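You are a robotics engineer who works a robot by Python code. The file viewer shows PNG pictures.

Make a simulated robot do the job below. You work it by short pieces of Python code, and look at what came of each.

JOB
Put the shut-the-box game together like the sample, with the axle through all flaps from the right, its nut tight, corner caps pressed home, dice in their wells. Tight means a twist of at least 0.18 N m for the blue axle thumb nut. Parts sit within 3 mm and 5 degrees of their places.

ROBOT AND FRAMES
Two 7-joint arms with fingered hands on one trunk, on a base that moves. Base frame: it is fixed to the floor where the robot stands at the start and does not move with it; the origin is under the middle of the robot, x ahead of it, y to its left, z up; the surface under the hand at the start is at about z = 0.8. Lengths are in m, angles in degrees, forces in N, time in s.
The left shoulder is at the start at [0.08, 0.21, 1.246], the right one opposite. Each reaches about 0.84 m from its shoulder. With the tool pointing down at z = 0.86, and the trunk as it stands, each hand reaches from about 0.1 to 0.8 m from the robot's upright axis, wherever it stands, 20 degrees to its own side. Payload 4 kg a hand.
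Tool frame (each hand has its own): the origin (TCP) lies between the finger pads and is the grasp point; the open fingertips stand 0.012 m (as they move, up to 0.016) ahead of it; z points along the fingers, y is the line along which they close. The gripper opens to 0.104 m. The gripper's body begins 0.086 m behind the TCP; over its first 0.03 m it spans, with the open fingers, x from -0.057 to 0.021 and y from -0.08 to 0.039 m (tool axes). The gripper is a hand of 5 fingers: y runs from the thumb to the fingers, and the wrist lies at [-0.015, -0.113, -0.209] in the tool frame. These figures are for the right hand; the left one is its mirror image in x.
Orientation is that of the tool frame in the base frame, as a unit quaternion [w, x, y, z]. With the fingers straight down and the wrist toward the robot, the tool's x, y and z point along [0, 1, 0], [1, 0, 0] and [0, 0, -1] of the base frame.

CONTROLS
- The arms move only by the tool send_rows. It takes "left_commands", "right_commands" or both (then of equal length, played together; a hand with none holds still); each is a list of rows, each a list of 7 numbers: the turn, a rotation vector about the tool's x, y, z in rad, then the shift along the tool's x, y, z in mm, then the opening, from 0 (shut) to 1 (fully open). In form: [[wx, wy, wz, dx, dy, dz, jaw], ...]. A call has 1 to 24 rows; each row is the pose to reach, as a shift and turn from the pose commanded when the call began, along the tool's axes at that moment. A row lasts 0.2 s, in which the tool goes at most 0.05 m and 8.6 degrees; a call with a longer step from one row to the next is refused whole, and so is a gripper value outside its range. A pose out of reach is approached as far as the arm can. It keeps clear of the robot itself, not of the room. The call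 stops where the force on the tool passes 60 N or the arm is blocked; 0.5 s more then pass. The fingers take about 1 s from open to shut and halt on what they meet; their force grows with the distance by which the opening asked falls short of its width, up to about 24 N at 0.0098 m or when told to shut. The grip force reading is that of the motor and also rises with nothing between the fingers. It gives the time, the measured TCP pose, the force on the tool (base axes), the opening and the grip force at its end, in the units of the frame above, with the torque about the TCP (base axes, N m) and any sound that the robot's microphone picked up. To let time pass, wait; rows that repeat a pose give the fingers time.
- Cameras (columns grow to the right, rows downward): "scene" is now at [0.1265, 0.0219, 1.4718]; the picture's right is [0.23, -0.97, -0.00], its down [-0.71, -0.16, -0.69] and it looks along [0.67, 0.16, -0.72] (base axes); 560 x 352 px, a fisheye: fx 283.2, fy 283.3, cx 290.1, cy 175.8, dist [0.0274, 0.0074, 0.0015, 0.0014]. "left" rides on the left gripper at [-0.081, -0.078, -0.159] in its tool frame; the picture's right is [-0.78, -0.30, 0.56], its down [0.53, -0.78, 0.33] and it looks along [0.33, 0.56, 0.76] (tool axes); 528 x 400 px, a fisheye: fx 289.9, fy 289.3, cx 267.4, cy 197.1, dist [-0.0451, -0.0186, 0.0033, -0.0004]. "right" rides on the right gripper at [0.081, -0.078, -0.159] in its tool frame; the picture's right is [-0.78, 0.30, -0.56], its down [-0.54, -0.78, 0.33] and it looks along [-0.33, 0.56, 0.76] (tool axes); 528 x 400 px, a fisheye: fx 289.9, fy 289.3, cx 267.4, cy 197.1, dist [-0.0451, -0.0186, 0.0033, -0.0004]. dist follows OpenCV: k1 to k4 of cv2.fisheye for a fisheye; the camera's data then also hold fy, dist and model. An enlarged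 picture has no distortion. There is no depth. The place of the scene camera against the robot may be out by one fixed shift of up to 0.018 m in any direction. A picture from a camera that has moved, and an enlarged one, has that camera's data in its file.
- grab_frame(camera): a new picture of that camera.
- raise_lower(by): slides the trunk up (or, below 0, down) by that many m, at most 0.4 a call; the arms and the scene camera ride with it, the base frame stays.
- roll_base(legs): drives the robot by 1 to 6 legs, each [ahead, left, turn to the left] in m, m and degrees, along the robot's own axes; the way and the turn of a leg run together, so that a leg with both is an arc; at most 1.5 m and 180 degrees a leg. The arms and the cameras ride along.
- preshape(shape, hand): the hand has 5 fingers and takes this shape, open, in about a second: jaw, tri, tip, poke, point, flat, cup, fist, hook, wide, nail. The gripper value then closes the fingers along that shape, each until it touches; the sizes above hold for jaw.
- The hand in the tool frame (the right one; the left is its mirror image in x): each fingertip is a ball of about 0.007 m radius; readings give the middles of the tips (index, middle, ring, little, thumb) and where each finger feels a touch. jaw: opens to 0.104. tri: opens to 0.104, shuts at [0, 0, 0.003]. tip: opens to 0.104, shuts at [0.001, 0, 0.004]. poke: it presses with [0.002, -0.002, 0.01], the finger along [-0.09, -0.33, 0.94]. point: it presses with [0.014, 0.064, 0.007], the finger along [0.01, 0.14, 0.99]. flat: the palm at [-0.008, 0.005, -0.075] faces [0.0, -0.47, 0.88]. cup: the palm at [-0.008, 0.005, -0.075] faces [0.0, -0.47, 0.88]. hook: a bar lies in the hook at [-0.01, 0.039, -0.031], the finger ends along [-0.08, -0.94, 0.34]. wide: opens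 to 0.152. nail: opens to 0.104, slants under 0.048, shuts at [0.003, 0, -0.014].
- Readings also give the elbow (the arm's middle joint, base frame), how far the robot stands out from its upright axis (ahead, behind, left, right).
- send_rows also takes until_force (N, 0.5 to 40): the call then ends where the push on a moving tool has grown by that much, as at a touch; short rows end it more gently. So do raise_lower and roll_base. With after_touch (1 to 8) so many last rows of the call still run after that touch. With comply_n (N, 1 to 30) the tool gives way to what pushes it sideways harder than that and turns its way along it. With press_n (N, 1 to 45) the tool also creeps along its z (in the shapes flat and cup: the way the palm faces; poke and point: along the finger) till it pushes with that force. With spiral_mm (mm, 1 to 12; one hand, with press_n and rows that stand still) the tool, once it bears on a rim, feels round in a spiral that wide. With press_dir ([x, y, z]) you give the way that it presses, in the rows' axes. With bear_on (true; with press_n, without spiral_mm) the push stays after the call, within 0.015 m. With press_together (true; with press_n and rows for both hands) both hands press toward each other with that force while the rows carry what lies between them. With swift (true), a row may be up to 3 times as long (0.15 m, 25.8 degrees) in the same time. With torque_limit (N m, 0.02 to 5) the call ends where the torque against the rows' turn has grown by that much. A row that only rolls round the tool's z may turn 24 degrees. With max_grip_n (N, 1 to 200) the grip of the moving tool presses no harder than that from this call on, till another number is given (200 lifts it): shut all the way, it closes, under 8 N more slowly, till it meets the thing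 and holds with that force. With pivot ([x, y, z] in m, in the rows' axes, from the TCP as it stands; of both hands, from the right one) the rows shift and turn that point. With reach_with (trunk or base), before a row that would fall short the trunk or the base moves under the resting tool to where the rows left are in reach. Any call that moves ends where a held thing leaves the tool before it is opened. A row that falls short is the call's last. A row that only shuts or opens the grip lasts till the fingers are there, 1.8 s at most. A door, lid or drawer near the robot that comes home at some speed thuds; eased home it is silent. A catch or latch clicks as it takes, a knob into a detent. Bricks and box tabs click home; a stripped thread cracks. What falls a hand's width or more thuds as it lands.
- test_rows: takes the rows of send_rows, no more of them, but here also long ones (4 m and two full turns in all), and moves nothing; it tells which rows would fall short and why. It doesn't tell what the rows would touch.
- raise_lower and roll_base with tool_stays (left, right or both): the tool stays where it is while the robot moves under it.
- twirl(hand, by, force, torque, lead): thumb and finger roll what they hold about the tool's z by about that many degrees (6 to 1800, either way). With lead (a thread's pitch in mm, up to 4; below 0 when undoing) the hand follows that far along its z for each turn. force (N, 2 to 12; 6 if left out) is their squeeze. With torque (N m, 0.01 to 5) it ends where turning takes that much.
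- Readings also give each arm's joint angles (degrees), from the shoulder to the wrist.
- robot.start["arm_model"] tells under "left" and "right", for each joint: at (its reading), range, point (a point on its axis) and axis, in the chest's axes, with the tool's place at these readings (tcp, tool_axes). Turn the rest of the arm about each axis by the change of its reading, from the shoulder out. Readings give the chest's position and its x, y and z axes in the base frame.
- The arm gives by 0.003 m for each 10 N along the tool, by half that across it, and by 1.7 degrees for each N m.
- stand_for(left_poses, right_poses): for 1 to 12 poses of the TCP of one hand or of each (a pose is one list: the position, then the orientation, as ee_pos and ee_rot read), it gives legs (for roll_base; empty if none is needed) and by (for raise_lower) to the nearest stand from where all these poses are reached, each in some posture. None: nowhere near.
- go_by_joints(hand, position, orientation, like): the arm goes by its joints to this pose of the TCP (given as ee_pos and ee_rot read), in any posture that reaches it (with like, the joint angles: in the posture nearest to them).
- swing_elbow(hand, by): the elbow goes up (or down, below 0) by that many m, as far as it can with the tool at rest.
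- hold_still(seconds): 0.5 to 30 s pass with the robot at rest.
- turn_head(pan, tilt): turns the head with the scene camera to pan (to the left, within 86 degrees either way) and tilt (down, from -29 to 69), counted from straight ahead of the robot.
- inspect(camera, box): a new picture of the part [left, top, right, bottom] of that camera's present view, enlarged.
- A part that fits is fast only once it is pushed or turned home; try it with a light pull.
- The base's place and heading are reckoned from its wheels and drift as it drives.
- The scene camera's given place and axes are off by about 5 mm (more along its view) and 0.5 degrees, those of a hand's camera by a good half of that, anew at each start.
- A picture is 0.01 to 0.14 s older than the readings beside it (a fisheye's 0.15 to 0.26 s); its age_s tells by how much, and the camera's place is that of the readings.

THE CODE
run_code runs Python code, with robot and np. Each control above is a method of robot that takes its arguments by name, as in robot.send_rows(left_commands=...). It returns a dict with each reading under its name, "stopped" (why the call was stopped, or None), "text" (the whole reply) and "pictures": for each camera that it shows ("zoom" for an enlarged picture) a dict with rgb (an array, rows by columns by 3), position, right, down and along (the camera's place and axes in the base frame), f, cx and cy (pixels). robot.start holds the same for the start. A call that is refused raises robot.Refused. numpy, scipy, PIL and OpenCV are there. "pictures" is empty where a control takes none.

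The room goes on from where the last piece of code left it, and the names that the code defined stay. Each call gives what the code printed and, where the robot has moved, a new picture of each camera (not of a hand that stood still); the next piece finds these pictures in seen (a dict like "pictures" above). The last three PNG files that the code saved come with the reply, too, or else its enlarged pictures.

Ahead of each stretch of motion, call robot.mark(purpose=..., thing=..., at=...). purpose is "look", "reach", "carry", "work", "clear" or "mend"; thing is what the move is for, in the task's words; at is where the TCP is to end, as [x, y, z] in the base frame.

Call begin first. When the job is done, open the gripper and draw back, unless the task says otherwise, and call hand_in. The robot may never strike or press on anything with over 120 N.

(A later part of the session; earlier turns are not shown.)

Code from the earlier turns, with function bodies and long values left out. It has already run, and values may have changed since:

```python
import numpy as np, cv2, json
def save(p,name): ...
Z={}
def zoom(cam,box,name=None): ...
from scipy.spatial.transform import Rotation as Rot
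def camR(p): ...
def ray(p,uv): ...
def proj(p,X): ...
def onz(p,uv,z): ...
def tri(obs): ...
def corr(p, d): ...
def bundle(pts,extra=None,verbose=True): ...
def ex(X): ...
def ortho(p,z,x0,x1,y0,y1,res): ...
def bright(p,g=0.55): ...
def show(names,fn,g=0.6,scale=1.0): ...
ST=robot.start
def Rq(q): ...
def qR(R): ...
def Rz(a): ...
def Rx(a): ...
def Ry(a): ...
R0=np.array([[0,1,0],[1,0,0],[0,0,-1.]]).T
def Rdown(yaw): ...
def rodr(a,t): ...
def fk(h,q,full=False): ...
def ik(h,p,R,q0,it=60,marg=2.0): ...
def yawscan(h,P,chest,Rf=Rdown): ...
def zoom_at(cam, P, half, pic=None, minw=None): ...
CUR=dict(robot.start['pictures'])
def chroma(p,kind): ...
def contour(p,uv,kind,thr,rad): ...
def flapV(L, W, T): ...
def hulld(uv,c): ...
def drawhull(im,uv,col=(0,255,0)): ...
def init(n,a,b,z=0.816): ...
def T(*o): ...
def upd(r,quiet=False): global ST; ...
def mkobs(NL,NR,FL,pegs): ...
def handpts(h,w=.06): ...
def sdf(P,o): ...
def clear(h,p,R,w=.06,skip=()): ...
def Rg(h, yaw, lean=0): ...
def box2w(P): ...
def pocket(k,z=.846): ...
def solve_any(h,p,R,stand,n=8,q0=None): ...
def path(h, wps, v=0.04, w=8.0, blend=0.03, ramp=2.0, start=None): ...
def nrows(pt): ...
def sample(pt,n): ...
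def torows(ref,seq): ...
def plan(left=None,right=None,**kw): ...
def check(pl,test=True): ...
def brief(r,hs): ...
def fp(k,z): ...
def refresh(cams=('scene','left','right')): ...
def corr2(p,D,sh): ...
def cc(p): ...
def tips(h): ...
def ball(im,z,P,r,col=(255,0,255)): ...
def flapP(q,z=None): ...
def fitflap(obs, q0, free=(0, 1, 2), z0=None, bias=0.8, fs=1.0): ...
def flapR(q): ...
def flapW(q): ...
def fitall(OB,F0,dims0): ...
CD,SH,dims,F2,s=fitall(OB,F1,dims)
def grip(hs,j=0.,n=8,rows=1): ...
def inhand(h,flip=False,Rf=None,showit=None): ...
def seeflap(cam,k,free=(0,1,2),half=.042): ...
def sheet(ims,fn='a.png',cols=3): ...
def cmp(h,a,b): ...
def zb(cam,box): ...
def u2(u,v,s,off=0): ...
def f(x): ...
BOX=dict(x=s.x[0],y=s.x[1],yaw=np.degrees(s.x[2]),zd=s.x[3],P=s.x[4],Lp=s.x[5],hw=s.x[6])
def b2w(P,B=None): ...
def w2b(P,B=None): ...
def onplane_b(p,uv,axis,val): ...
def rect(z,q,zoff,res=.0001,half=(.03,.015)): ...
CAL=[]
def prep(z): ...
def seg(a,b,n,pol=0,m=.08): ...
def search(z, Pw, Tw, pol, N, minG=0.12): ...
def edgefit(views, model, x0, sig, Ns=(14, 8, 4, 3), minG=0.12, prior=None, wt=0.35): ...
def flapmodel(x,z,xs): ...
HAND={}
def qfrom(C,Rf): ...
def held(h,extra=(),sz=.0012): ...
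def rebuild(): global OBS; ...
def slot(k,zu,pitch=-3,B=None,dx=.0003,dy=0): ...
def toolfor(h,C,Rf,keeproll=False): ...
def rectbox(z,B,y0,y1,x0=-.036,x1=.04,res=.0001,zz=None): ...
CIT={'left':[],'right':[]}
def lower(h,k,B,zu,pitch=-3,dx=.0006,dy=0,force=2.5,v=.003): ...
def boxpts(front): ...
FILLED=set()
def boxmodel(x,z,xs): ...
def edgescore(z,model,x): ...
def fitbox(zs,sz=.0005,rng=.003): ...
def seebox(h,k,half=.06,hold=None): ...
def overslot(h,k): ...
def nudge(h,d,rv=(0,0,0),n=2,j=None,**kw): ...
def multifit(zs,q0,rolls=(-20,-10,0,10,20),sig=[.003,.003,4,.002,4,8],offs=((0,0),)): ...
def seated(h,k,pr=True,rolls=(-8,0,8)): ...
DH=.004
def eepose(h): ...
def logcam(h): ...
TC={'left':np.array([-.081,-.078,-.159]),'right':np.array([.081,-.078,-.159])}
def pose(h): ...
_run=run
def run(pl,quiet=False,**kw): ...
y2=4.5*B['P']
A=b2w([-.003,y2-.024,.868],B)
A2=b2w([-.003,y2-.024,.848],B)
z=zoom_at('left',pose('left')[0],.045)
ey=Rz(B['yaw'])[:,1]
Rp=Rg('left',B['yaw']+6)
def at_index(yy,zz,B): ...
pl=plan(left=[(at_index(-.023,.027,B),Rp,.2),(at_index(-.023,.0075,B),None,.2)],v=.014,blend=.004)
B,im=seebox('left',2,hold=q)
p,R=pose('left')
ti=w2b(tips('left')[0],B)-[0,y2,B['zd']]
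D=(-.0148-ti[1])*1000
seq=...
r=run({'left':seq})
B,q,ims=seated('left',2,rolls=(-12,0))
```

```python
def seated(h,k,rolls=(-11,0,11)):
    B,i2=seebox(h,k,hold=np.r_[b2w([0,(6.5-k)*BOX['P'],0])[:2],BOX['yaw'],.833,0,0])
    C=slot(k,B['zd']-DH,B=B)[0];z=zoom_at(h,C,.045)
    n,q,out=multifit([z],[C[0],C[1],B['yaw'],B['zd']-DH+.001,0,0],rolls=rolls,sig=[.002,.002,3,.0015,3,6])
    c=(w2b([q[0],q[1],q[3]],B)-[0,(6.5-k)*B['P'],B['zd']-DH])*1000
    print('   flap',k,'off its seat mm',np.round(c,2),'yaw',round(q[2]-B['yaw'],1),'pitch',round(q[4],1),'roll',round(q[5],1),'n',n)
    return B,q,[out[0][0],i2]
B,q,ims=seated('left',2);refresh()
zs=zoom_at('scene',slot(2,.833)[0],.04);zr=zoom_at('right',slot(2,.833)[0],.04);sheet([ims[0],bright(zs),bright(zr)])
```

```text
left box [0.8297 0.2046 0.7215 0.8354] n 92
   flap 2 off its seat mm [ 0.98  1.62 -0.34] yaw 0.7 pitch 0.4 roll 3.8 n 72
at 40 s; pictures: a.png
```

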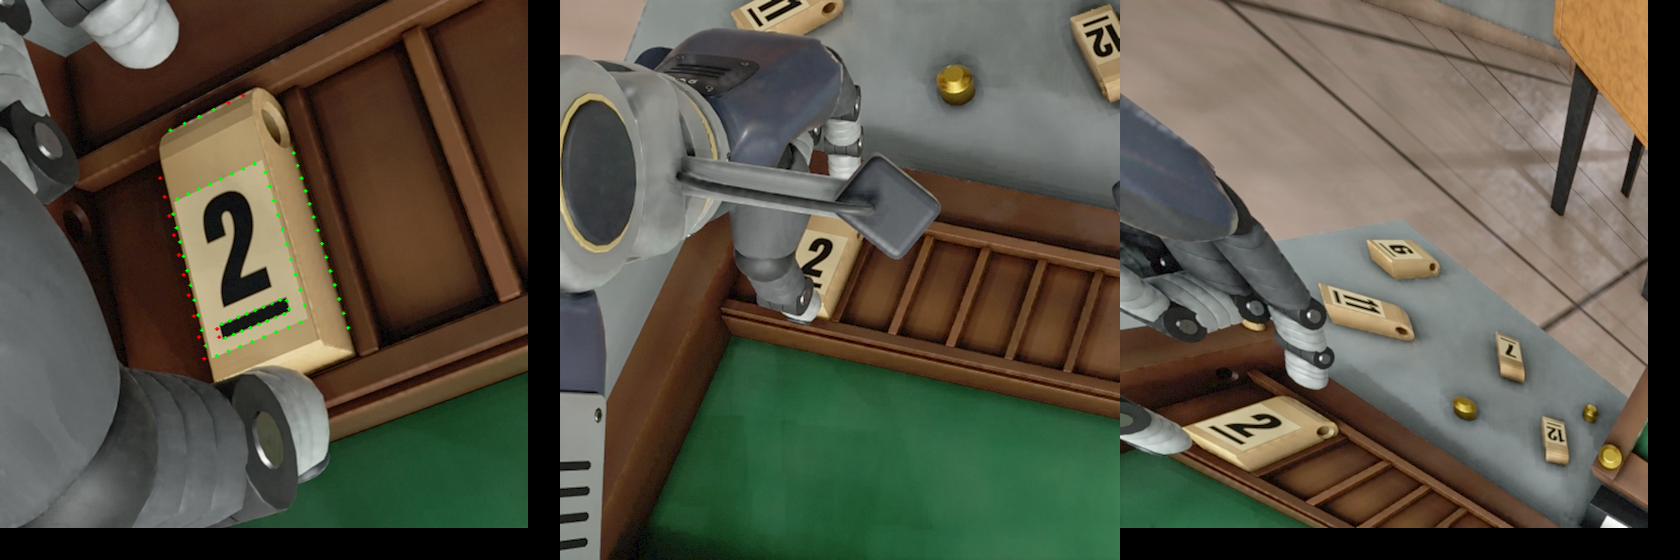

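```python
NOBOT=[False]
def flapmodel(x,z,xs):
    L,W,T=dims[:3];c=(z['position']-np.r_[xs[:2],xs[3]+T/2])@flapR(xs);sd=np.sign(c[1]);h=T/2;E=[]
    for (x0,x1,w_,pol,n1,n2) in[(-.021,.00915,.01003,1,10,8),(-.0186,-.0161,.00707,-1,4,8)]:
        E+=seg((x0,-w_,h),(x1,-w_,h),n1,pol,.25 if pol<0 else .08)+seg((x1,-w_,h),(x1,w_,h),n2,pol)+seg((x1,w_,h),(x0,w_,h),n1,pol,.25 if pol<0 else .08)+seg((x0,w_,h),(x0,-w_,h),n2,pol)
    if abs(c[1])>W/2+.01 and not NOBOT[0]:E+=seg((-L/2+.002,sd*W/2,-h+.0003),(L/2-h,sd*W/2,-h+.0003),14)
    yy=-sd*(W/2-.0002);E+=seg((-L/2+.002,yy,h-.0003),(L/2-h,yy,h-.0003),10)
    a=np.arctan2(c[2],c[0]-(L/2-h));a=a-np.pi/2
    E+=seg((L/2-h+h*np.cos(a),-W/2,h*np.sin(a)),(L/2-h+h*np.cos(a),W/2,h*np.sin(a)),6,0,.12) if c[0]<L/2-h else []
    R=flapR(x);return np.array([e[0] for e in E])@R.T+[x[0],x[1],x[3]+h],np.array([e[1] for e in E])@R.T,np.array([e[2] for e in E])
def align(z,B):
    # move a picture's camera so that the box it sees lies at BOX
    z=dict(z);R=Rz(BOX['yaw']-B['yaw']);c=cc(z);o=R@(c['position']-[B['x'],B['y'],B['zd']])+[BOX['x'],BOX['y'],BOX['zd']]
    Rn=R@camR(z);z['right'],z['down'],z['along']=Rn.T;z['position']=np.array(z['position'])+o-cc(z)['position'];z.pop('_k',None);return z
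FILLED.add(2);NOBOT[0]=True
Bl,_=seebox('left',2);zr2=zoom_at('right',slot(5,.833)[0],.07);Br,o_=fitbox([zr2]);print(Br,o_[0][1])
zl=align(zoom_at('left',slot(2,.833)[0],.045),Bl);zr_=align(zr,Br);C=slot(2,BOX['zd']-DH)[0]
for zz in([zl],[zl,zr_]):
    n,q,out=multifit(zz,[C[0],C[1],BOX['yaw'],BOX['zd']-DH,0,0],rolls=(-10,0,10),sig=[.002,.002,3,.0015,3,6])
    print(n,(w2b([q[0],q[1],q[3]])-[0,4.5*BOX['P'],BOX['zd']-DH])*1000,q[2]-BOX['yaw'],q[4:])
sheet([o[0] for o in out]+[o_[0][0]]);NOBOT[0]=False
```

```text
left box [0.8297 0.2046 0.7179 0.8355] n 93
{'x': np.float64(0.8310698828048683), 'y': np.float64(0.20530519156699942), 'yaw': np.float64(0.713169769107255), 'zd': np.float64(0.8358647774805783), 'P': np.float64(0.02692527549935253), 'Lp': 0.0526, 'hw': 0.0019} 172
66 [ 1.1744  0.9139 -0.6179] 0.36572953194272273 [-0.0098 -0.0426]
137 [0.4071 0.0986 1.1873] 0.7124340542560743 [0.8494 0.1264]
at 40 s; pictures: a.png
```

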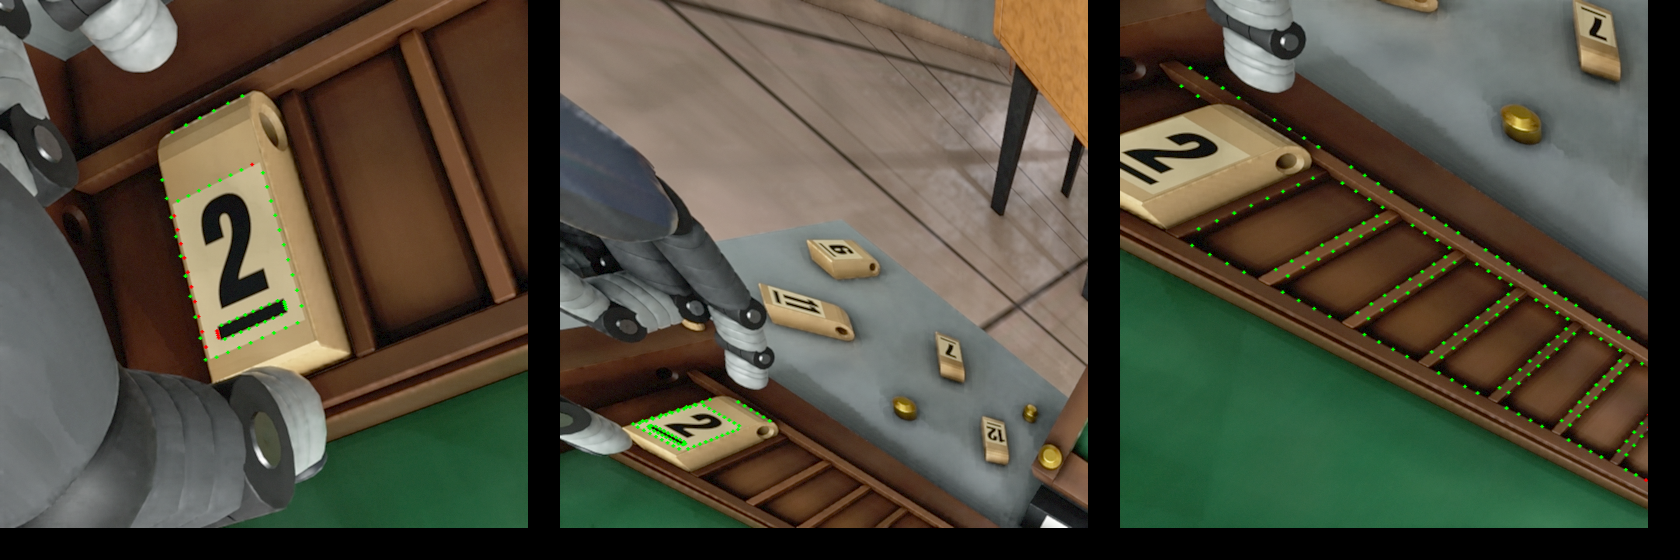

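```python
BOX['P']=.027;BOX['hw']=.00195
_BM={}
def boxpts(c):
    front=c[0]<0;E=[];l=.0264;w_=BOX['hw'];P=BOX['P']
    for j in range(1,12):
        y=(6-j)*P;t=(c[1]-y)/(c[2]-.836)
        if t>-.07:E+=seg((-l,y-w_,0),(l,y-w_,0),10,1,.12)
        if t<.07:E+=seg((l,y+w_,0),(-l,y+w_,0),10,1,.12)
    for k in range(1,13):
        y=(6.5-k)*P;a,b=y-.009,y+.009
        if front:E+=seg((-l,a,0),(-l,b,0),4,1)+seg((XB[0],a,XB[1]),(XB[0],b,XB[1]),4,1)
        else:E+=seg((l+.0002,b,.0027),(l+.0002,a,.0027),4,1)+seg((-l-.006,b,0),(-l-.006,a,0),4,1)
    return np.array([e[0] for e in E]),np.array([e[1] for e in E]),np.array([e[2] for e in E])
XB=[.0323,.003]
def boxmodel(x,z,xs):
    key=(tuple(xs),tuple(sorted(FILLED)),z.get('hold'),tuple(XB))
    if z.get('_k')!=key:
        Bs=dict(BOX,x=xs[0],y=xs[1],yaw=xs[2]);P,T_,pol=boxpts(w2b(z['position'],Bs))
        uv=proj(cc(z),b2w(P+[0,0,xs[3]],Bs));m=(uv>0).all(1)&(uv<560).all(1)
        occ=[flapW(np.r_[b2w([0,(6.5-k)*BOX['P'],0],Bs)[:2],xs[2],xs[3]-DH,0,0]) for k in FILLED]
        if z.get('hold') is not None:occ.append(flapW(np.array(z['hold'])))
        for V in occ:m&=hulld(proj(cc(z),V),uv)>4
        z['_k']=key;z['_m']=(P[m],T_[m],pol[m])
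    P,T_,pol=z['_m'];xb=np.zeros_like(P)
    if len(x)>4:xb[:,0]=(P[:,0]>.03)*x[4]
    return b2w(P+xb+[0,0,x[3]],dict(BOX,x=x[0],y=x[1],yaw=x[2])),T_@Rz(x[2]).T,pol
zl0=zoom_at('left',b2w([0,.075,.837]),.065)
for nm,z in[('pR1',Z['pR1']),('pL1',Z['pL1']),('pS1',Z['pS1']),('pS2',Z['pS2']),('l',zl0),('r',zr2)]:
    B_,o=fitbox([z],sz=.002);x=np.array([B_[k_] for k_ in('x','y','yaw','zd')])
    x2,o2=edgefit([z],boxmodel,np.r_[x,0],[.003,.003,.25,.003,.002],Ns=(5,3,3));print(nm,x,o[0][1],x2,o2[0][1])
FM=dict(lx=-.006,bx=-.0173,bh=.00125,bw=.00703,W=.022,T=.016,xe=.018,re=.008)
def flapgen(x,z,xs,m):
    W,T=m['W'],m['T'];h=.008;c=(z['position']-np.r_[xs[:2],xs[3]+h])@flapR(xs);sd=np.sign(c[1]);E=[]
    for (x0,x1,w_,pol,n1,n2) in[(m['lx']-.015,m['lx']+.015,.010,1,10,8),(m['bx']-m['bh'],m['bx']+m['bh'],m['bw'],-1,4,8)]:
        E+=seg((x0,-w_,h),(x1,-w_,h),n1,pol,.25 if pol<0 else .08)+seg((x1,-w_,h),(x1,w_,h),n2,pol)+seg((x1,w_,h),(x0,w_,h),n1,pol,.25 if pol<0 else .08)+seg((x0,w_,h),(x0,-w_,h),n2,pol)
    if abs(c[1])>W/2+.01 and not NOBOT[0]:E+=seg((-.024,sd*.011,h-T),(.018,sd*.011,h-T),14)
    yy=-sd*W/2;E+=seg((-.024,yy,h-.0003),(.018,yy,h-.0003),10)
    a=np.arctan2(c[2],c[0]-.018)-np.pi/2
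    E+=seg((m['xe']+.008*np.cos(a),-.011,.008*np.sin(a)),(m['xe']+.008*np.cos(a),.011,.008*np.sin(a)),6,0,.12) if c[0]<.018 else []
    R=flapR(x);return np.array([e[0] for e in E])@R.T+[x[0],x[1],x[3]+h],np.array([e[1] for e in E])@R.T,np.array([e[2] for e in E])
ks=['bx','bh','bw','W','T','xe']
for k,z,q in CAL:
    mod=lambda x,z,xs:flapgen(x,z,xs,dict(FM,**dict(zip(ks,x[6:]))))
    x,out=edgefit([z],mod,np.r_[q,[FM[k_] for k_ in ks]],[.003,.003,5,.003,.1,.1]+[.001]*6,Ns=(6,4,3,3));print(k,z['cam'],x[:4],np.round(x[6:]*1000,2),out[0][1])
```

```text
pR1 [0.8273 0.2052 0.6808 0.8359] 50 [0.8273 0.2052 0.6796 0.8357 0.0001] 51
pL1 [0.8266 0.204  0.7457 0.8362] 46 [0.8267 0.204  0.7343 0.8358 0.0002] 46
pS1 [0.8266 0.2039 0.8022 0.836 ] 63 [ 0.8264  0.2037  0.7951  0.8365 -0.    ] 63
pS2 [0.8267 0.2038 0.7182 0.8359] 111 [0.8266 0.2038 0.7325 0.8358 0.0001] 111
l [0.8301 0.2047 0.7071 0.8342] 88 [0.8301 0.2047 0.7035 0.8341 0.    ] 88
r [0.8312 0.2055 0.7375 0.8353] 109 [ 0.8312  0.2055  0.7282  0.8353 -0.    ] 109
2 left [  0.5636   0.1401 -89.8277   0.8   ] [-17.38   1.18   7.    21.69  15.73  17.9 ] 90
1 right [ 0.5991 -0.0732 92.8335  0.8011] [-17.38   1.18   6.99  21.6   15.83  17.86] 90
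2 left [  0.5658   0.1399 -89.7761   0.801 ] [-17.38   1.16   6.99  21.49  15.83  17.72] 80
1 right [ 0.6004 -0.0722 92.6744  0.8022] [-17.35   1.14   6.94  21.27  15.88  17.65] 80
at 40 s; pictures: 207_zoom.png
```

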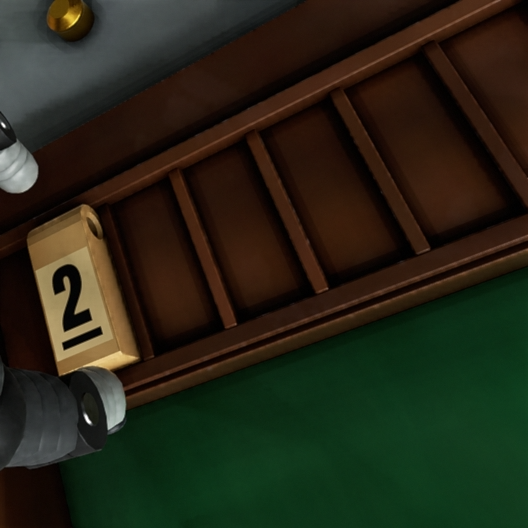

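```python
dims[:3]=[.052,.022,.016];FM.update(bx=-.01738,bh=.00117,bw=.00699,W=.02155,T=.01582,xe=.0178);XB[0]=.0324
def flapmodel(x,z,xs): return flapgen(x,z,xs,FM)
_fitbox=fitbox
def fitbox(zs,sz=.002,rng=.003): return _fitbox(zs,sz,rng)
BOX.update(x=.830,y=.2045,yaw=.73,zd=.8357)
def seated(h,k,rolls=(-11,0,11)):
    B,i2=seebox(h,k,hold=np.r_[b2w([0,(6.5-k)*BOX['P'],0])[:2],BOX['yaw'],.833,0,0])
    C=slot(k,B['zd']-DH,B=B)[0];z=zoom_at(h,C,.045);NOBOT[0]=True
    n,q,out=multifit([z],[C[0],C[1],B['yaw'],B['zd']-DH+.001,0,0],rolls=rolls,sig=[.002,.002,3,.002,3,6]);NOBOT[0]=False
    c=(w2b([q[0],q[1],q[3]],B)-[0,(6.5-k)*B['P'],B['zd']-DH])*1000
    print('   flap',k,'off its seat mm',np.round(c,2),'yaw',round(q[2]-B['yaw'],1),'pitch',round(q[4],1),'roll',round(q[5],1),'n',n)
    return B,q,[out[0][0],i2]
B,q,ims=seated('left',2)
Br,o_=fitbox([zr2]);zl=align(zoom_at('left',slot(2,.833)[0],.045),B);zr_=align(zr,Br);C=slot(2,BOX['zd']-DH)[0];NOBOT[0]=True
n,q,out=multifit([zl,zr_],[C[0],C[1],BOX['yaw'],BOX['zd']-DH,0,0],rolls=(0,),sig=[.002,.002,3,.0015,3,6]);NOBOT[0]=False
print(n,(w2b([q[0],q[1],q[3]])-[0,4.5*BOX['P'],BOX['zd']-DH])*1000,q[2]-BOX['yaw'],q[4:])
sheet(ims)
```

```text
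left box [0.8298 0.2046 0.6941 0.8343] n 61
   flap 2 off its seat mm [0.79 0.35 0.71] yaw 0.4 pitch -0.1 roll 0.2 n 66
142 [0.845  0.4506 0.6812] 0.45506479385124066 [-0.1172  0.5606]
at 40 s; pictures: a.png
```

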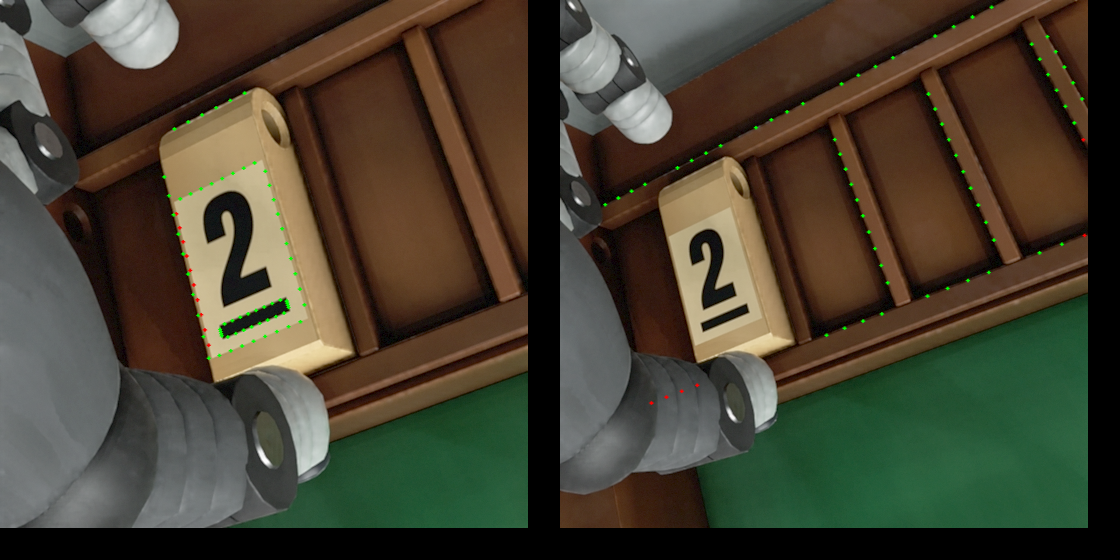

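```python
print('walls',w2b(onz(cc(Z['pL1']),u2(150,862,2),.8357),dict(BOX,x=.8266,y=.2040)),w2b(onz(cc(Z['pR1']),u2(553,835,2),.8357),dict(BOX,x=.8273,y=.2052)))
SEAT={2:np.array([.00084,.0004,.45])}
refresh();q,i1=held('right')
robot.mark(purpose='carry',thing='flap 1',at=list(slot(1,.832)[0]))
p,R=toolfor('right',*slot(1,.858,-4,dy=-.002))
plL=plan(left=[([.83,.36,.93],None,None),([.86,.60,.94],Rg('left',-30),.62)])
plR=plan(right=[(p+[0,-.04,.035],R,None),(p,R,None)],v=.035)
check(plL);check(plR)
n0=5;sl=plL['left'];sr=[(pose('right')[0],pose('right')[1],0.)]*n0+plR['right'];sl=sl+[sl[-1]]*(len(sr)-len(sl))
pl={'left':sl,'right':sr};print(len(sl),robot.test_rows(left_commands=torows(pose('left'),sl),right_commands=torows(pose('right'),sr))['text'][:300])
```

```text
walls [-0.0315  0.1594  0.8357] [-0.0315 -0.1597  0.8357]
right held [ 0.8289  0.0461  2.0272  0.9187  0.6785 -0.8299] in tool [ 2.5 -0.8  4. ] n [82]
left rows 10 clearance ((40, 'tip', 'wall'), 0)
   every row is in reach
left fingertips at the last pose, as now bent (base frame): [[0.894, 0.583, 0.936], [0.861, 0.611, 0.987], [0.866, 0.627, 0.995], [0.871, 0.637, 1.001], [0.826, 0.621, 0.937]]
right rows 12 clearance ((13, 'tip', 'wall'), 11)
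   right hand would fall short: row 9, 10, 11, 12 (row 9: the arm would meet the other arm; short by 0.034 m and 1.0 degrees; the last pose is in reach with the trunk moved by -0.15 m; with reach_with the robot looks for a place from which the rows are in reach)
right fingertips at the last pose, as now bent (base frame): [[0.858, 0.349, 0.868], [0.821, 0.339, 0.928], [0.818, 0.323, 0.934], [0.816, 0.311, 0.938], [0.796, 0.349, 0.864]]
17 every row is in reach
left fingertips at the last pose, as now bent (base frame): [[0.894, 0.583, 0.936], [0.861, 0.611, 0.987], [0.866, 0.627, 0.995], [0.871, 0.637, 1.001], [0.826, 0.621, 0.937]]
right fingertips at the last pose, as now bent (base frame): [[0.858, 0.349, 0.868], [0.821, 0.339, 0.
at 40 s; pictures: scene, 214_zoom.png
```

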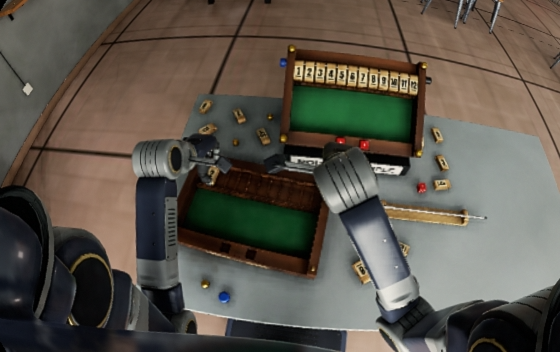

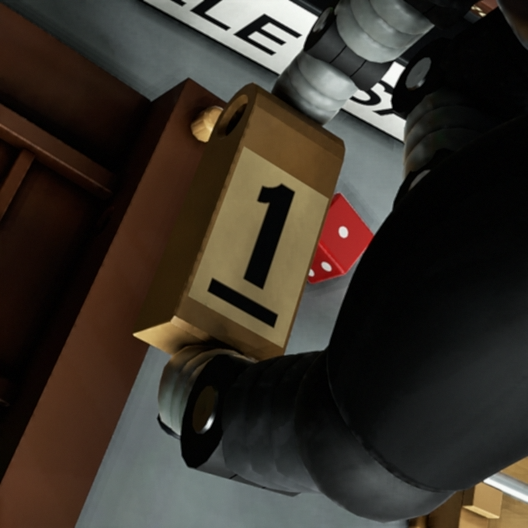

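```python
r=run(pl)
z=zoom_at('right',slot(1,.84)[0],.065);zs=zoom_at('scene',slot(1,.84)[0],.06);zl=zoom_at('left',slot(1,.84)[0],.06) if (proj(CUR['left'],slot(1,.84)[0])>0).all() and proj(CUR['left'],slot(1,.84)[0])[0]<520 else zs
q,i1=held('right');sheet([bright(z),bright(zs),bright(zl)])
```

```text
left t 44.9 pos [0.8613 0.5999 0.9375] err [ 1.3 -0.1 -2.5] [-0.  -0.1  0.4] F [-0.6, 0.3, -0.3] w 0.0654 g 0.1 elbow [0.63 0.43 1.04] q [  45   50   10   59   30 -104  -78]
right t 44.9 pos [0.8292 0.3477 0.8695] err [ 0.3 -0.8 -0.5] [-0.2  0.2  0.1] F [-0.2, -0.8, 1.0] w 0.046 g 8.0 elbow [0.65 0.03 1.05] q [-54  52 -30  43 -18 -83  82]
right held [ 0.8274  0.3513  0.016   0.8596 -2.3851 -3.6544] in tool [ 3.6 -2.   1.8] n [81]
at 45 s; pictures: scene, right, left, a.png
```

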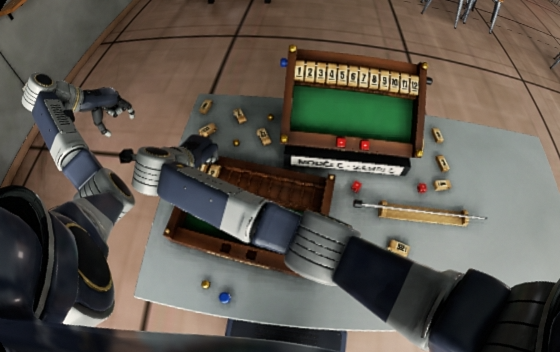

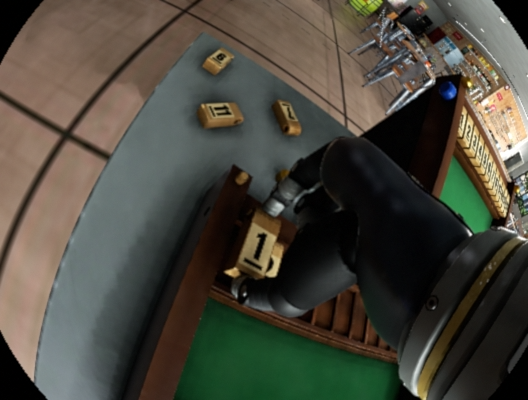

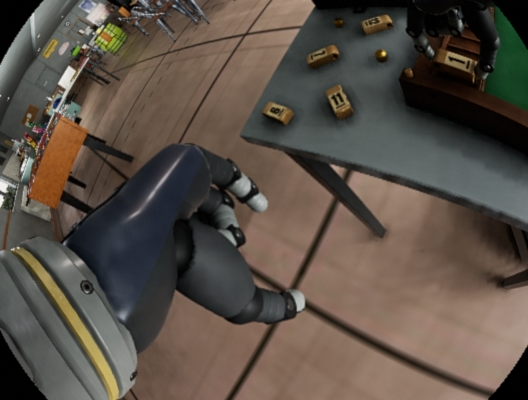

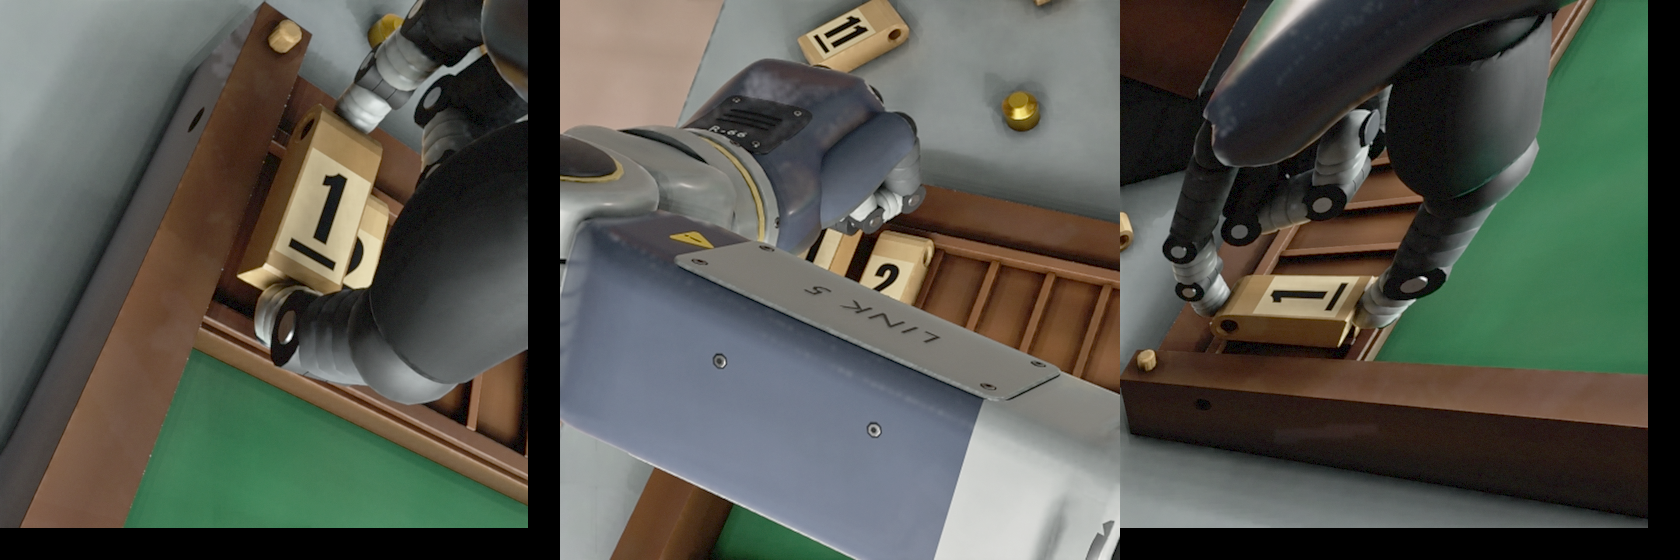

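```python
WL=dict(zt=.016,yi=.160,yo=.180,xb=.062,xf=-.0332,zf=-.0235)
def boxpts(c,m=None):
    m=m or WL;front=c[0]<0;E=[];l=.0264;w_=BOX['hw'];P=BOX['P']
    for j in range(1,12):
        y=(6-j)*P;t=(c[1]-y)/(c[2]-.836)
        if t>-.07:E+=seg((-l,y-w_,0),(l,y-w_,0),10,1,.08)
        if t<.07:E+=seg((l,y+w_,0),(-l,y+w_,0),10,1,.08)
    for k in range(1,13):
        y=(6.5-k)*P;a,b=y-.009,y+.009
        if front:E+=seg((-l,a,0),(-l,b,0),4,1)+seg((XB[0],a,XB[1]),(XB[0],b,XB[1]),4,1)+seg((m['xf'],a,m['zf']),(m['xf'],b,m['zf']),2,0)
        else:E+=seg((l+.0002,b,.0027),(l+.0002,a,.0027),4,1)+seg((-l-.006,b,0),(-l-.006,a,0),4,1)
    for s_ in(-1,1):
        for yy in(m['yi'],m['yo']):E+=seg((-.06,s_*yy,m['zt']),(.04,s_*yy,m['zt']),12,0)
        E+=seg((m['xb'],s_*m['yi'],m['zt']),(m['xb'],s_*m['yo'],m['zt']),4,0,.15)
    return np.array([e[0] for e in E]),np.array([e[1] for e in E]),np.array([e[2] for e in E])
def brownmask(z):
    if 'bm' not in z:
        a=cv2.GaussianBlur(np.asarray(z['rgb']).astype(np.float32),(0,0),1.5);R,G,B_=a[...,0],a[...,1],a[...,2]
        z['bm']=cv2.dilate((((R-B_)/(R+B_+8)>.2)&((R-G)/(R+G+8)>.13)).astype(np.uint8),np.ones((7,7),np.uint8))
    return z['bm']
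def boxmodel(x,z,xs):
    key=(tuple(xs),tuple(sorted(FILLED)),z.get('hold'),tuple(XB))
    if z.get('_k')!=key:
        Bs=dict(BOX,x=xs[0],y=xs[1],yaw=xs[2]);cb=w2b(z['position'],Bs);P,T_,pol=boxpts(cb)
        uv=proj(cc(z),b2w(P+[0,0,xs[3]],Bs));H,W=z['rgb'].shape[:2];m=(uv>0).all(1)&(uv[:,0]<W-1)&(uv[:,1]<H-1)
        iu=np.clip(uv,0,[W-1,H-1]).astype(int);m&=brownmask(z)[iu[:,1],iu[:,0]]>0
        occ=[flapW(np.r_[b2w([0,(6.5-k)*BOX['P'],0],Bs)[:2],xs[2],xs[3]-DH,0,0]) for k in FILLED]
        if z.get('hold') is not None:occ.append(flapW(np.array(z['hold'])))
        for V in occ:m&=hulld(proj(cc(z),V),uv)>4
        for s_ in(-1,1):
            if cb[1]*s_>.16:
                V=b2w([(a,s_*b,c_) for a in(-.19,.062) for b in(.16,.18) for c_ in(.8,xs[3]+WL['zt'])],Bs);m&=(hulld(proj(cc(z),V),uv)>4)|(P[:,2]>.01)
        z['_k']=key;z['_m']=(P[m],T_[m],pol[m]);z['_mm']=m;z['_cb']=cb
    P,T_,pol=z['_m']
    if len(x)>4:P=boxpts(z['_cb'],dict(WL,**dict(zip(WK,x[4:]))))[0][z['_mm']]
    return b2w(P+[0,0,x[3]],dict(BOX,x=x[0],y=x[1],yaw=x[2])),T_@Rz(x[2]).T,pol
WK=['zt','yi','yo','xb','xf','zf']
zR=zoom_at('right',b2w([0,.12,.837]),.085);zR['hold']=tuple(q);zS=zoom_at('scene',b2w([0,-.12,.837]),.08)
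views=[];ims=[]
for nm,z in[('pR1',Z['pR1']),('pL1',Z['pL1']),('pS1',Z['pS1']),('zR',zR),('zS',zS),('zl0',zl0),('L5',Z['L5']),('L3',Z['L3'])]:
    keep=dict(BOX);kf=set(FILLED)
    if nm[0]=='p':BOX['x']=.8266;FILLED.clear()
    if nm[0]=='L':BOX.update(x=.8294,y=.2087,yaw=1.15);FILLED.clear()
    B_,o=fitbox([z],sz=.001);BOX.update(keep);FILLED.update(kf);print(nm,np.array([B_[k_] for k_ in('x','y','yaw','zd')]),o[0][1]);views.append(align(z,B_))
x,out=edgefit(views,boxmodel,np.r_[BOX['x'],BOX['y'],BOX['yaw'],BOX['zd'],[WL[k_] for k_ in WK]],[1e-4,1e-4,.02,1e-4]+[.003]*6,Ns=(10,6,4,3));print(x,[o[1] for o in out])
sheet([o[0] for o in out[:5]]+i1)
```

```text
pR1 [0.8265 0.2052 0.882  0.837 ] 56
pL1 [0.8267 0.2041 0.7263 0.8357] 68
pS1 [0.8264 0.2038 0.7584 0.8363] 95
zR [0.832  0.2032 0.7796 0.8338] 85
zS [0.8307 0.2043 0.7902 0.8346] 142
zl0 [0.83   0.2047 0.7022 0.8342] 95
L5 [0.8302 0.2087 1.1595 0.8354] 83
L3 [0.8246 0.2086 1.2192 0.8362] 141
[ 0.83    0.2046  0.7221  0.8356  0.0173  0.1601  0.1799  0.0617 -0.0335 -0.0221] [69, 56, 89, 84, 142, 95, 79, 145]
at 45 s; pictures: a.png
```

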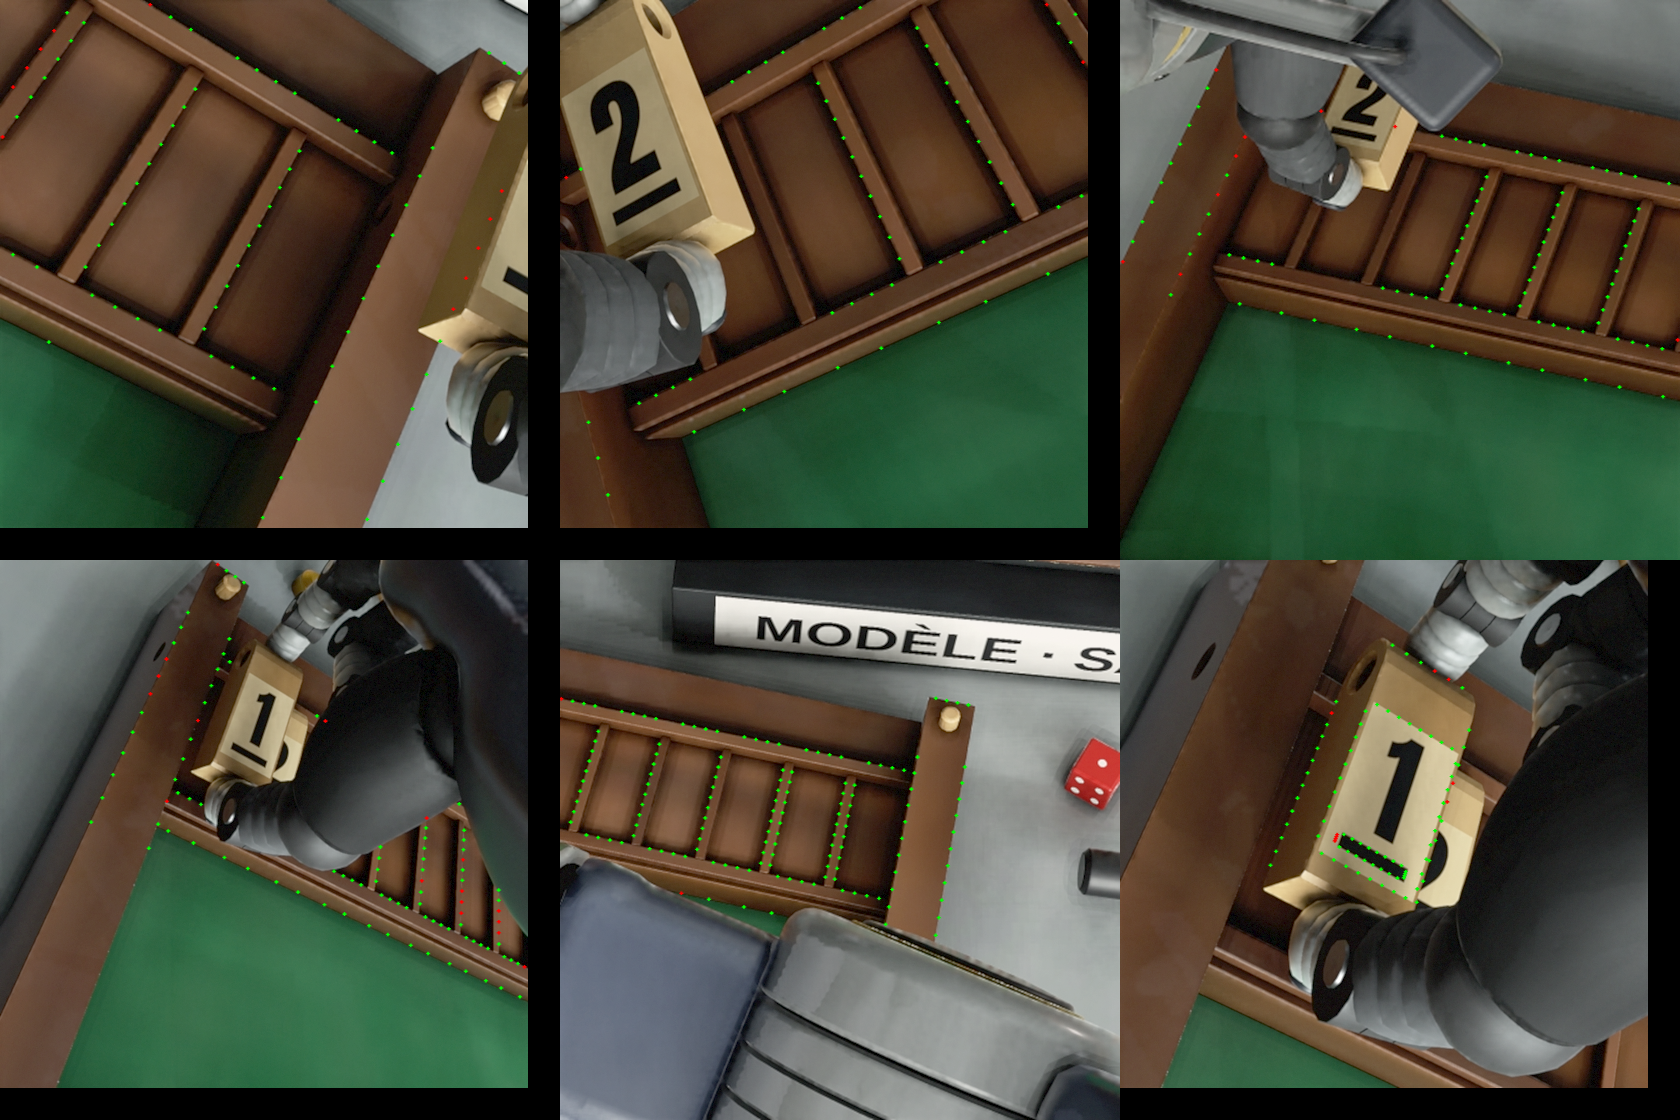

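```python
WL.update(zt=.0173,yi=.16,yo=.18,xb=.0617,xf=-.0335,zf=-.0221)
def prepc(z):
    if 'cg' not in z:
        a=cv2.GaussianBlur(np.asarray(z['rgb']).astype(np.float32),(0,0),.9);c=np.minimum((a[...,2]+3)/(a[...,0]+3),.85)*12;z['cg']=np.dstack([c,c,c])
    return z['cg']
_search=search
def search(z,Pw,Tw,pol,N,minG=.12):
    m,n,ok=_search(z,Pw,Tw,np.sign(pol),N,minG);k=np.abs(pol)==2
    if k.any():
        z2=dict(z);z2['lg']=prepc(z);m2,n2,ok2=_search(z2,Pw[k],Tw[k],np.sign(pol[k]),N,minG);m[k]=m2;ok[k]=ok2
    return m,n,ok
def flapmodel(x,z,xs):
    P,T_,pol=flapgen(x,z,xs,FM);pol=pol.copy();pol[:36]=2;return P,T_,pol
for k,z,q_ in CAL:
    x,out=edgefit([z],flapmodel,np.r_[q_[:3],.801,0,0],[.003,.003,5,.003,3,3],Ns=(8,5,3,3));print(k,z['cam'],x,out[0][1])
def held(h,sz=.0012):
    p,R=pose(h);t,Rt=HAND[h];C=p+R@t;z=zoom_at(h,C,.045);q0=qfrom(C,R@Rt)
    n,q,out=multifit([z],q0,rolls=(0,),sig=[.003,.003,4,.002,3,8],offs=((0,0),(.002,0),(-.002,0),(0,.002),(0,-.002)))
    C=np.r_[q[:2],q[3]+dims[2]/2];t=R.T@(C-p);HAND[h]=(t,R.T@flapR(q))
    print(h,'held',q,'in tool',np.round(t*1000,1),'n',n);return q,[o[0] for o in out]
def boxmodel6(x,z,xs):
    P,T_,pol=boxmodel(x[:4],z,xs[:4]);c=z.get('piv',np.array([BOX['x'],BOX['y'],BOX['zd']]))
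    return (P-c)@Rot.from_rotvec([x[4],x[5],0]).as_matrix().T+c,T_,pol
def fitbox6(z,piv):
    B,o=fitbox([z]);z['piv']=np.array(piv);x0=np.array([BOX['x'],BOX['y'],BOX['yaw'],BOX['zd'],0,0])
    x,out=edgefit([z],boxmodel6,[B['x'],B['y'],B['yaw'],B['zd'],0,0],[.003,.003,.25,.002,.004,.003],Ns=(5,4,3,3),prior=x0)
    return dict(BOX,x=x[0],y=x[1],yaw=x[2],zd=x[3]),out,np.degrees(x[4:])
def seebox(h,k,half=.075,hold=None):
    sd=np.sign((CUR[h]['position']-b2w([0,(6.5-k)*BOX['P'],0]))@Rz(BOX['yaw'])[:,1])
    z=zoom_at(h,b2w([-.005,(6.5-k+sd*.4)*BOX['P'],.837]),half);z['hold']=None if hold is None else tuple(hold)
    B,out,tl=fitbox6(z,b2w([0,(6.5-k)*BOX['P'],.836]));print(h,'box',np.array([B[k_] for k_ in('x','y','yaw','zd')]),np.round(tl,2),'n',out[0][1]);return B,out[0][0]
HAND['right']=(np.array([.002,0,.004]),HAND['right'][1])
B,ims=overslot('right',1);sheet(ims)
```

```text
2 left [  0.5635   0.1402 -89.841    0.8003  -0.0794   0.2504] 90
1 right [ 0.599  -0.0733 92.833   0.8015  0.0347 -0.1488] 90
2 left [  0.5658   0.1399 -89.7816   0.8009   0.0702   0.2426] 90
1 right [ 0.6004 -0.0721 92.7169  0.802   0.0956 -0.1795] 90
right held [ 0.827   0.3516 -0.0957  0.8602 -2.2639 -4.0478] in tool [ 3.9 -2.3  1.2] n 82
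right box [0.8318 0.2036 0.7914 0.8341] [0.06 0.02] n 51
   flap vs pocket mm [-2.71 -0.52 26.08] yaw -0.89 pitch -2.3 roll -4.0
at 45 s; pictures: a.png
```

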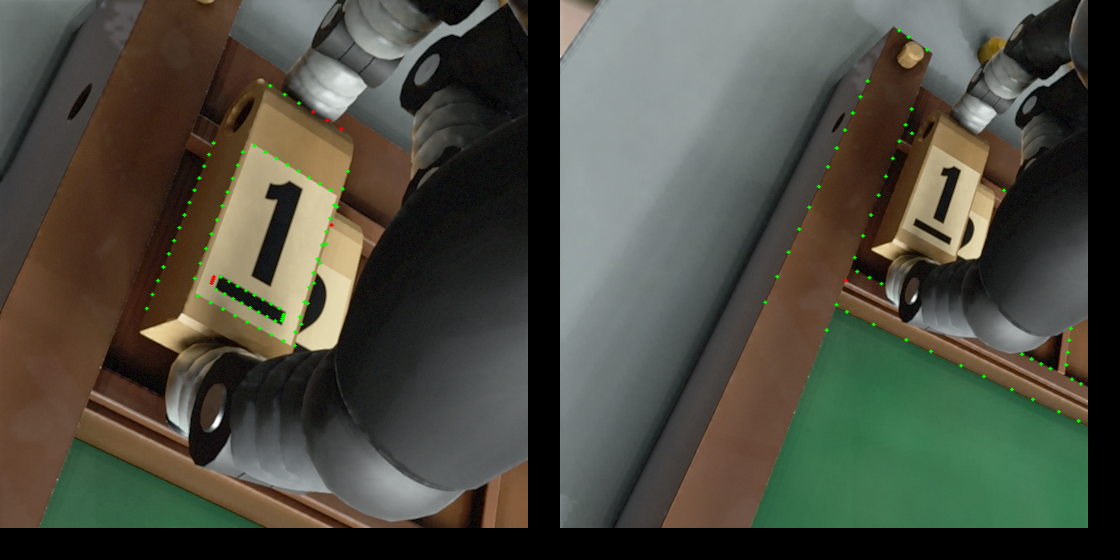

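```python
GLY={}
def learn(k,z,q):
    im=rect(z,q,dims[2],half=(.03,.015)).astype(np.float32);g=cv2.GaussianBlur(np.sqrt(im+4).mean(2),(0,0),1.2)
    roi=g[222:452,58:242];lo,hi=np.percentile(roi,[4,90]);m=np.zeros(g.shape,np.float32);m[222:452,58:242]=(hi-roi)/(hi-lo)
    m4=cv2.resize(m,None,fx=4,fy=4,interpolation=cv2.INTER_CUBIC)>.5
    cs,_=cv2.findContours(m4.astype(np.uint8),cv2.RETR_LIST,cv2.CHAIN_APPROX_NONE);P=[];T_=[]
    for c in cs:
        c=(c[:,0,:].astype(float)+.5)/4-.5
        if len(c)<150:continue
        xy=np.c_[.03-c[:,1]*1e-4,.015-c[:,0]*1e-4]
        for i in range(0,len(c),50):
            a,b,m_=xy[(i-20)%len(c)],xy[(i+20)%len(c)],xy[i];t1=m_-a;t2=b-m_
            if t1@t2/np.linalg.norm(t1)/np.linalg.norm(t2)<.9:continue
            t=(b-a)/np.linalg.norm(b-a);nl=np.array([-t[1],t[0]]);s_=m_+nl*3e-4;v=m[int(round((.03-s_[0])/1e-4)),int(round((.015-s_[1])/1e-4))]
            if v<.5:t=-t
            P.append([*m_,.008]);T_.append([*t,0])
    GLY[k]=(np.array(P),np.array(T_));return len(P)
CURK=[None]
def flapmodel(x,z,xs):
    P,T_,pol=flapgen(x,z,xs,FM);pol=pol.copy();pol[:36]=2
    if CURK[0] in GLY:
        keep=np.ones(len(P),bool);keep[0:10]=False;keep[18:28]=False;G,TG=GLY[CURK[0]];R=flapR(x)
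        P=np.vstack([P[keep],G@R.T+[x[0],x[1],x[3]+.008]]);T_=np.vstack([T_[keep],TG@R.T]);pol=np.r_[pol[keep],-np.ones(len(G))]
    return P,T_,pol
for k,z,q_ in CAL[2:]:
    CURK[0]=None;x,out=edgefit([z],flapmodel,np.r_[q_[:3],.801,0,0],[.003,.003,5,.003,.1,.1],Ns=(8,5,3,3));print(k,learn(k,z,x))
for k,z,q_ in CAL:
    CURK[0]=k;x,out=edgefit([z],flapmodel,np.r_[q_[:3],.801,0,0],[.003,.003,5,.003,3,3],Ns=(8,5,3,3));print(k,z['cam'],x,out[0][1])
_overslot=overslot
def overslot(h,k):
    CURK[0]=k;return _overslot(h,k)
_seated=seated
def seated(h,k,**kw):
    CURK[0]=k;return _seated(h,k,**kw)
HAND['right']=(np.array([.002,0,.004]),R0.T.copy())
B,ims=overslot('right',1);sheet(ims)
```

```text
2 57
1 34
2 left [  0.5635   0.1402 -89.7811   0.8004  -0.0628   0.2402] 127
1 right [ 0.599  -0.0733 92.8451  0.8014 -0.0251 -0.026 ] 104
2 left [  0.5659   0.1398 -89.7826   0.8007  -0.0297   0.1029] 127
1 right [ 0.6006 -0.0718 92.8503  0.8015 -0.1994  0.1956] 104
right held [ 0.8286  0.3505  0.7574  0.8579 -3.7257 -0.3271] in tool [ 2.8 -0.9  3.6] n 100
right box [0.8318 0.2037 0.7956 0.8341] [0.05 0.02] n 51
   flap vs pocket mm [-1.17 -1.67 23.82] yaw -0.04 pitch -3.7 roll -0.3
at 45 s; pictures: a.png
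```

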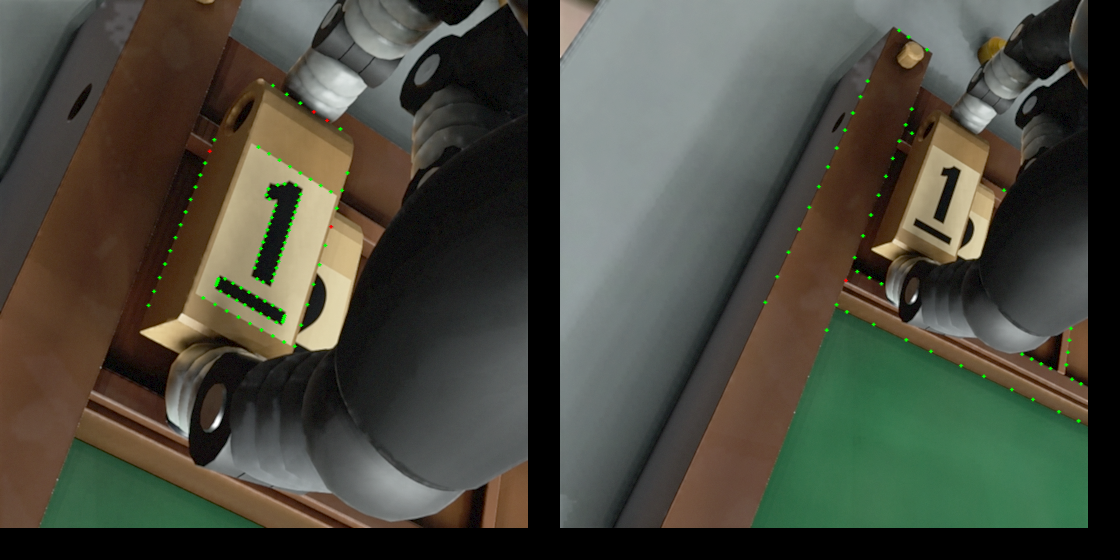

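```python
def toslot(h,k,B,zu,pitch=-3,dx=.0011,dy=0.,v=.012,roll=0,**kw):
    C,Rf=slot(k,B['zd']+zu,pitch,B,dx,dy);p,R=toolfor(h,C,Rf@Rx(roll));p0,_=pose(h)
    pl=plan(**{h:[(np.r_[p[:2],p0[2]-.4*(p0[2]-p[2])],R,None),(p,R,None)]},v=v,blend=v*.3,ramp=1.5)
    return run(pl,**kw)
r=toslot('right',1,B,.0045,dy=-.0004,v=.008)
B,ims=overslot('right',1);sheet(ims)
```

```text
right t 46.2 pos [0.8297 0.3505 0.8511] err [-1.9  1.5  0.9] [ 0.2 -0.   0. ] F [-0.2, 0.4, -0.3] w 0.046 g 7.8 elbow [0.65 0.03 1.05] q [-54  52 -30  40 -18 -80  83]
right held [ 0.829   0.3534  0.8719  0.8397 -3.0422  0.6738] in tool [ 2.9 -0.9  3.5] n 80
right box [0.8307 0.2058 0.7938 0.8351] [0.04 0.02] n 46
   flap vs pocket mm [ 0.34 -0.89  4.58] yaw 0.08 pitch -3.0 roll 0.7
at 46 s; pictures: scene, right, a.png
```

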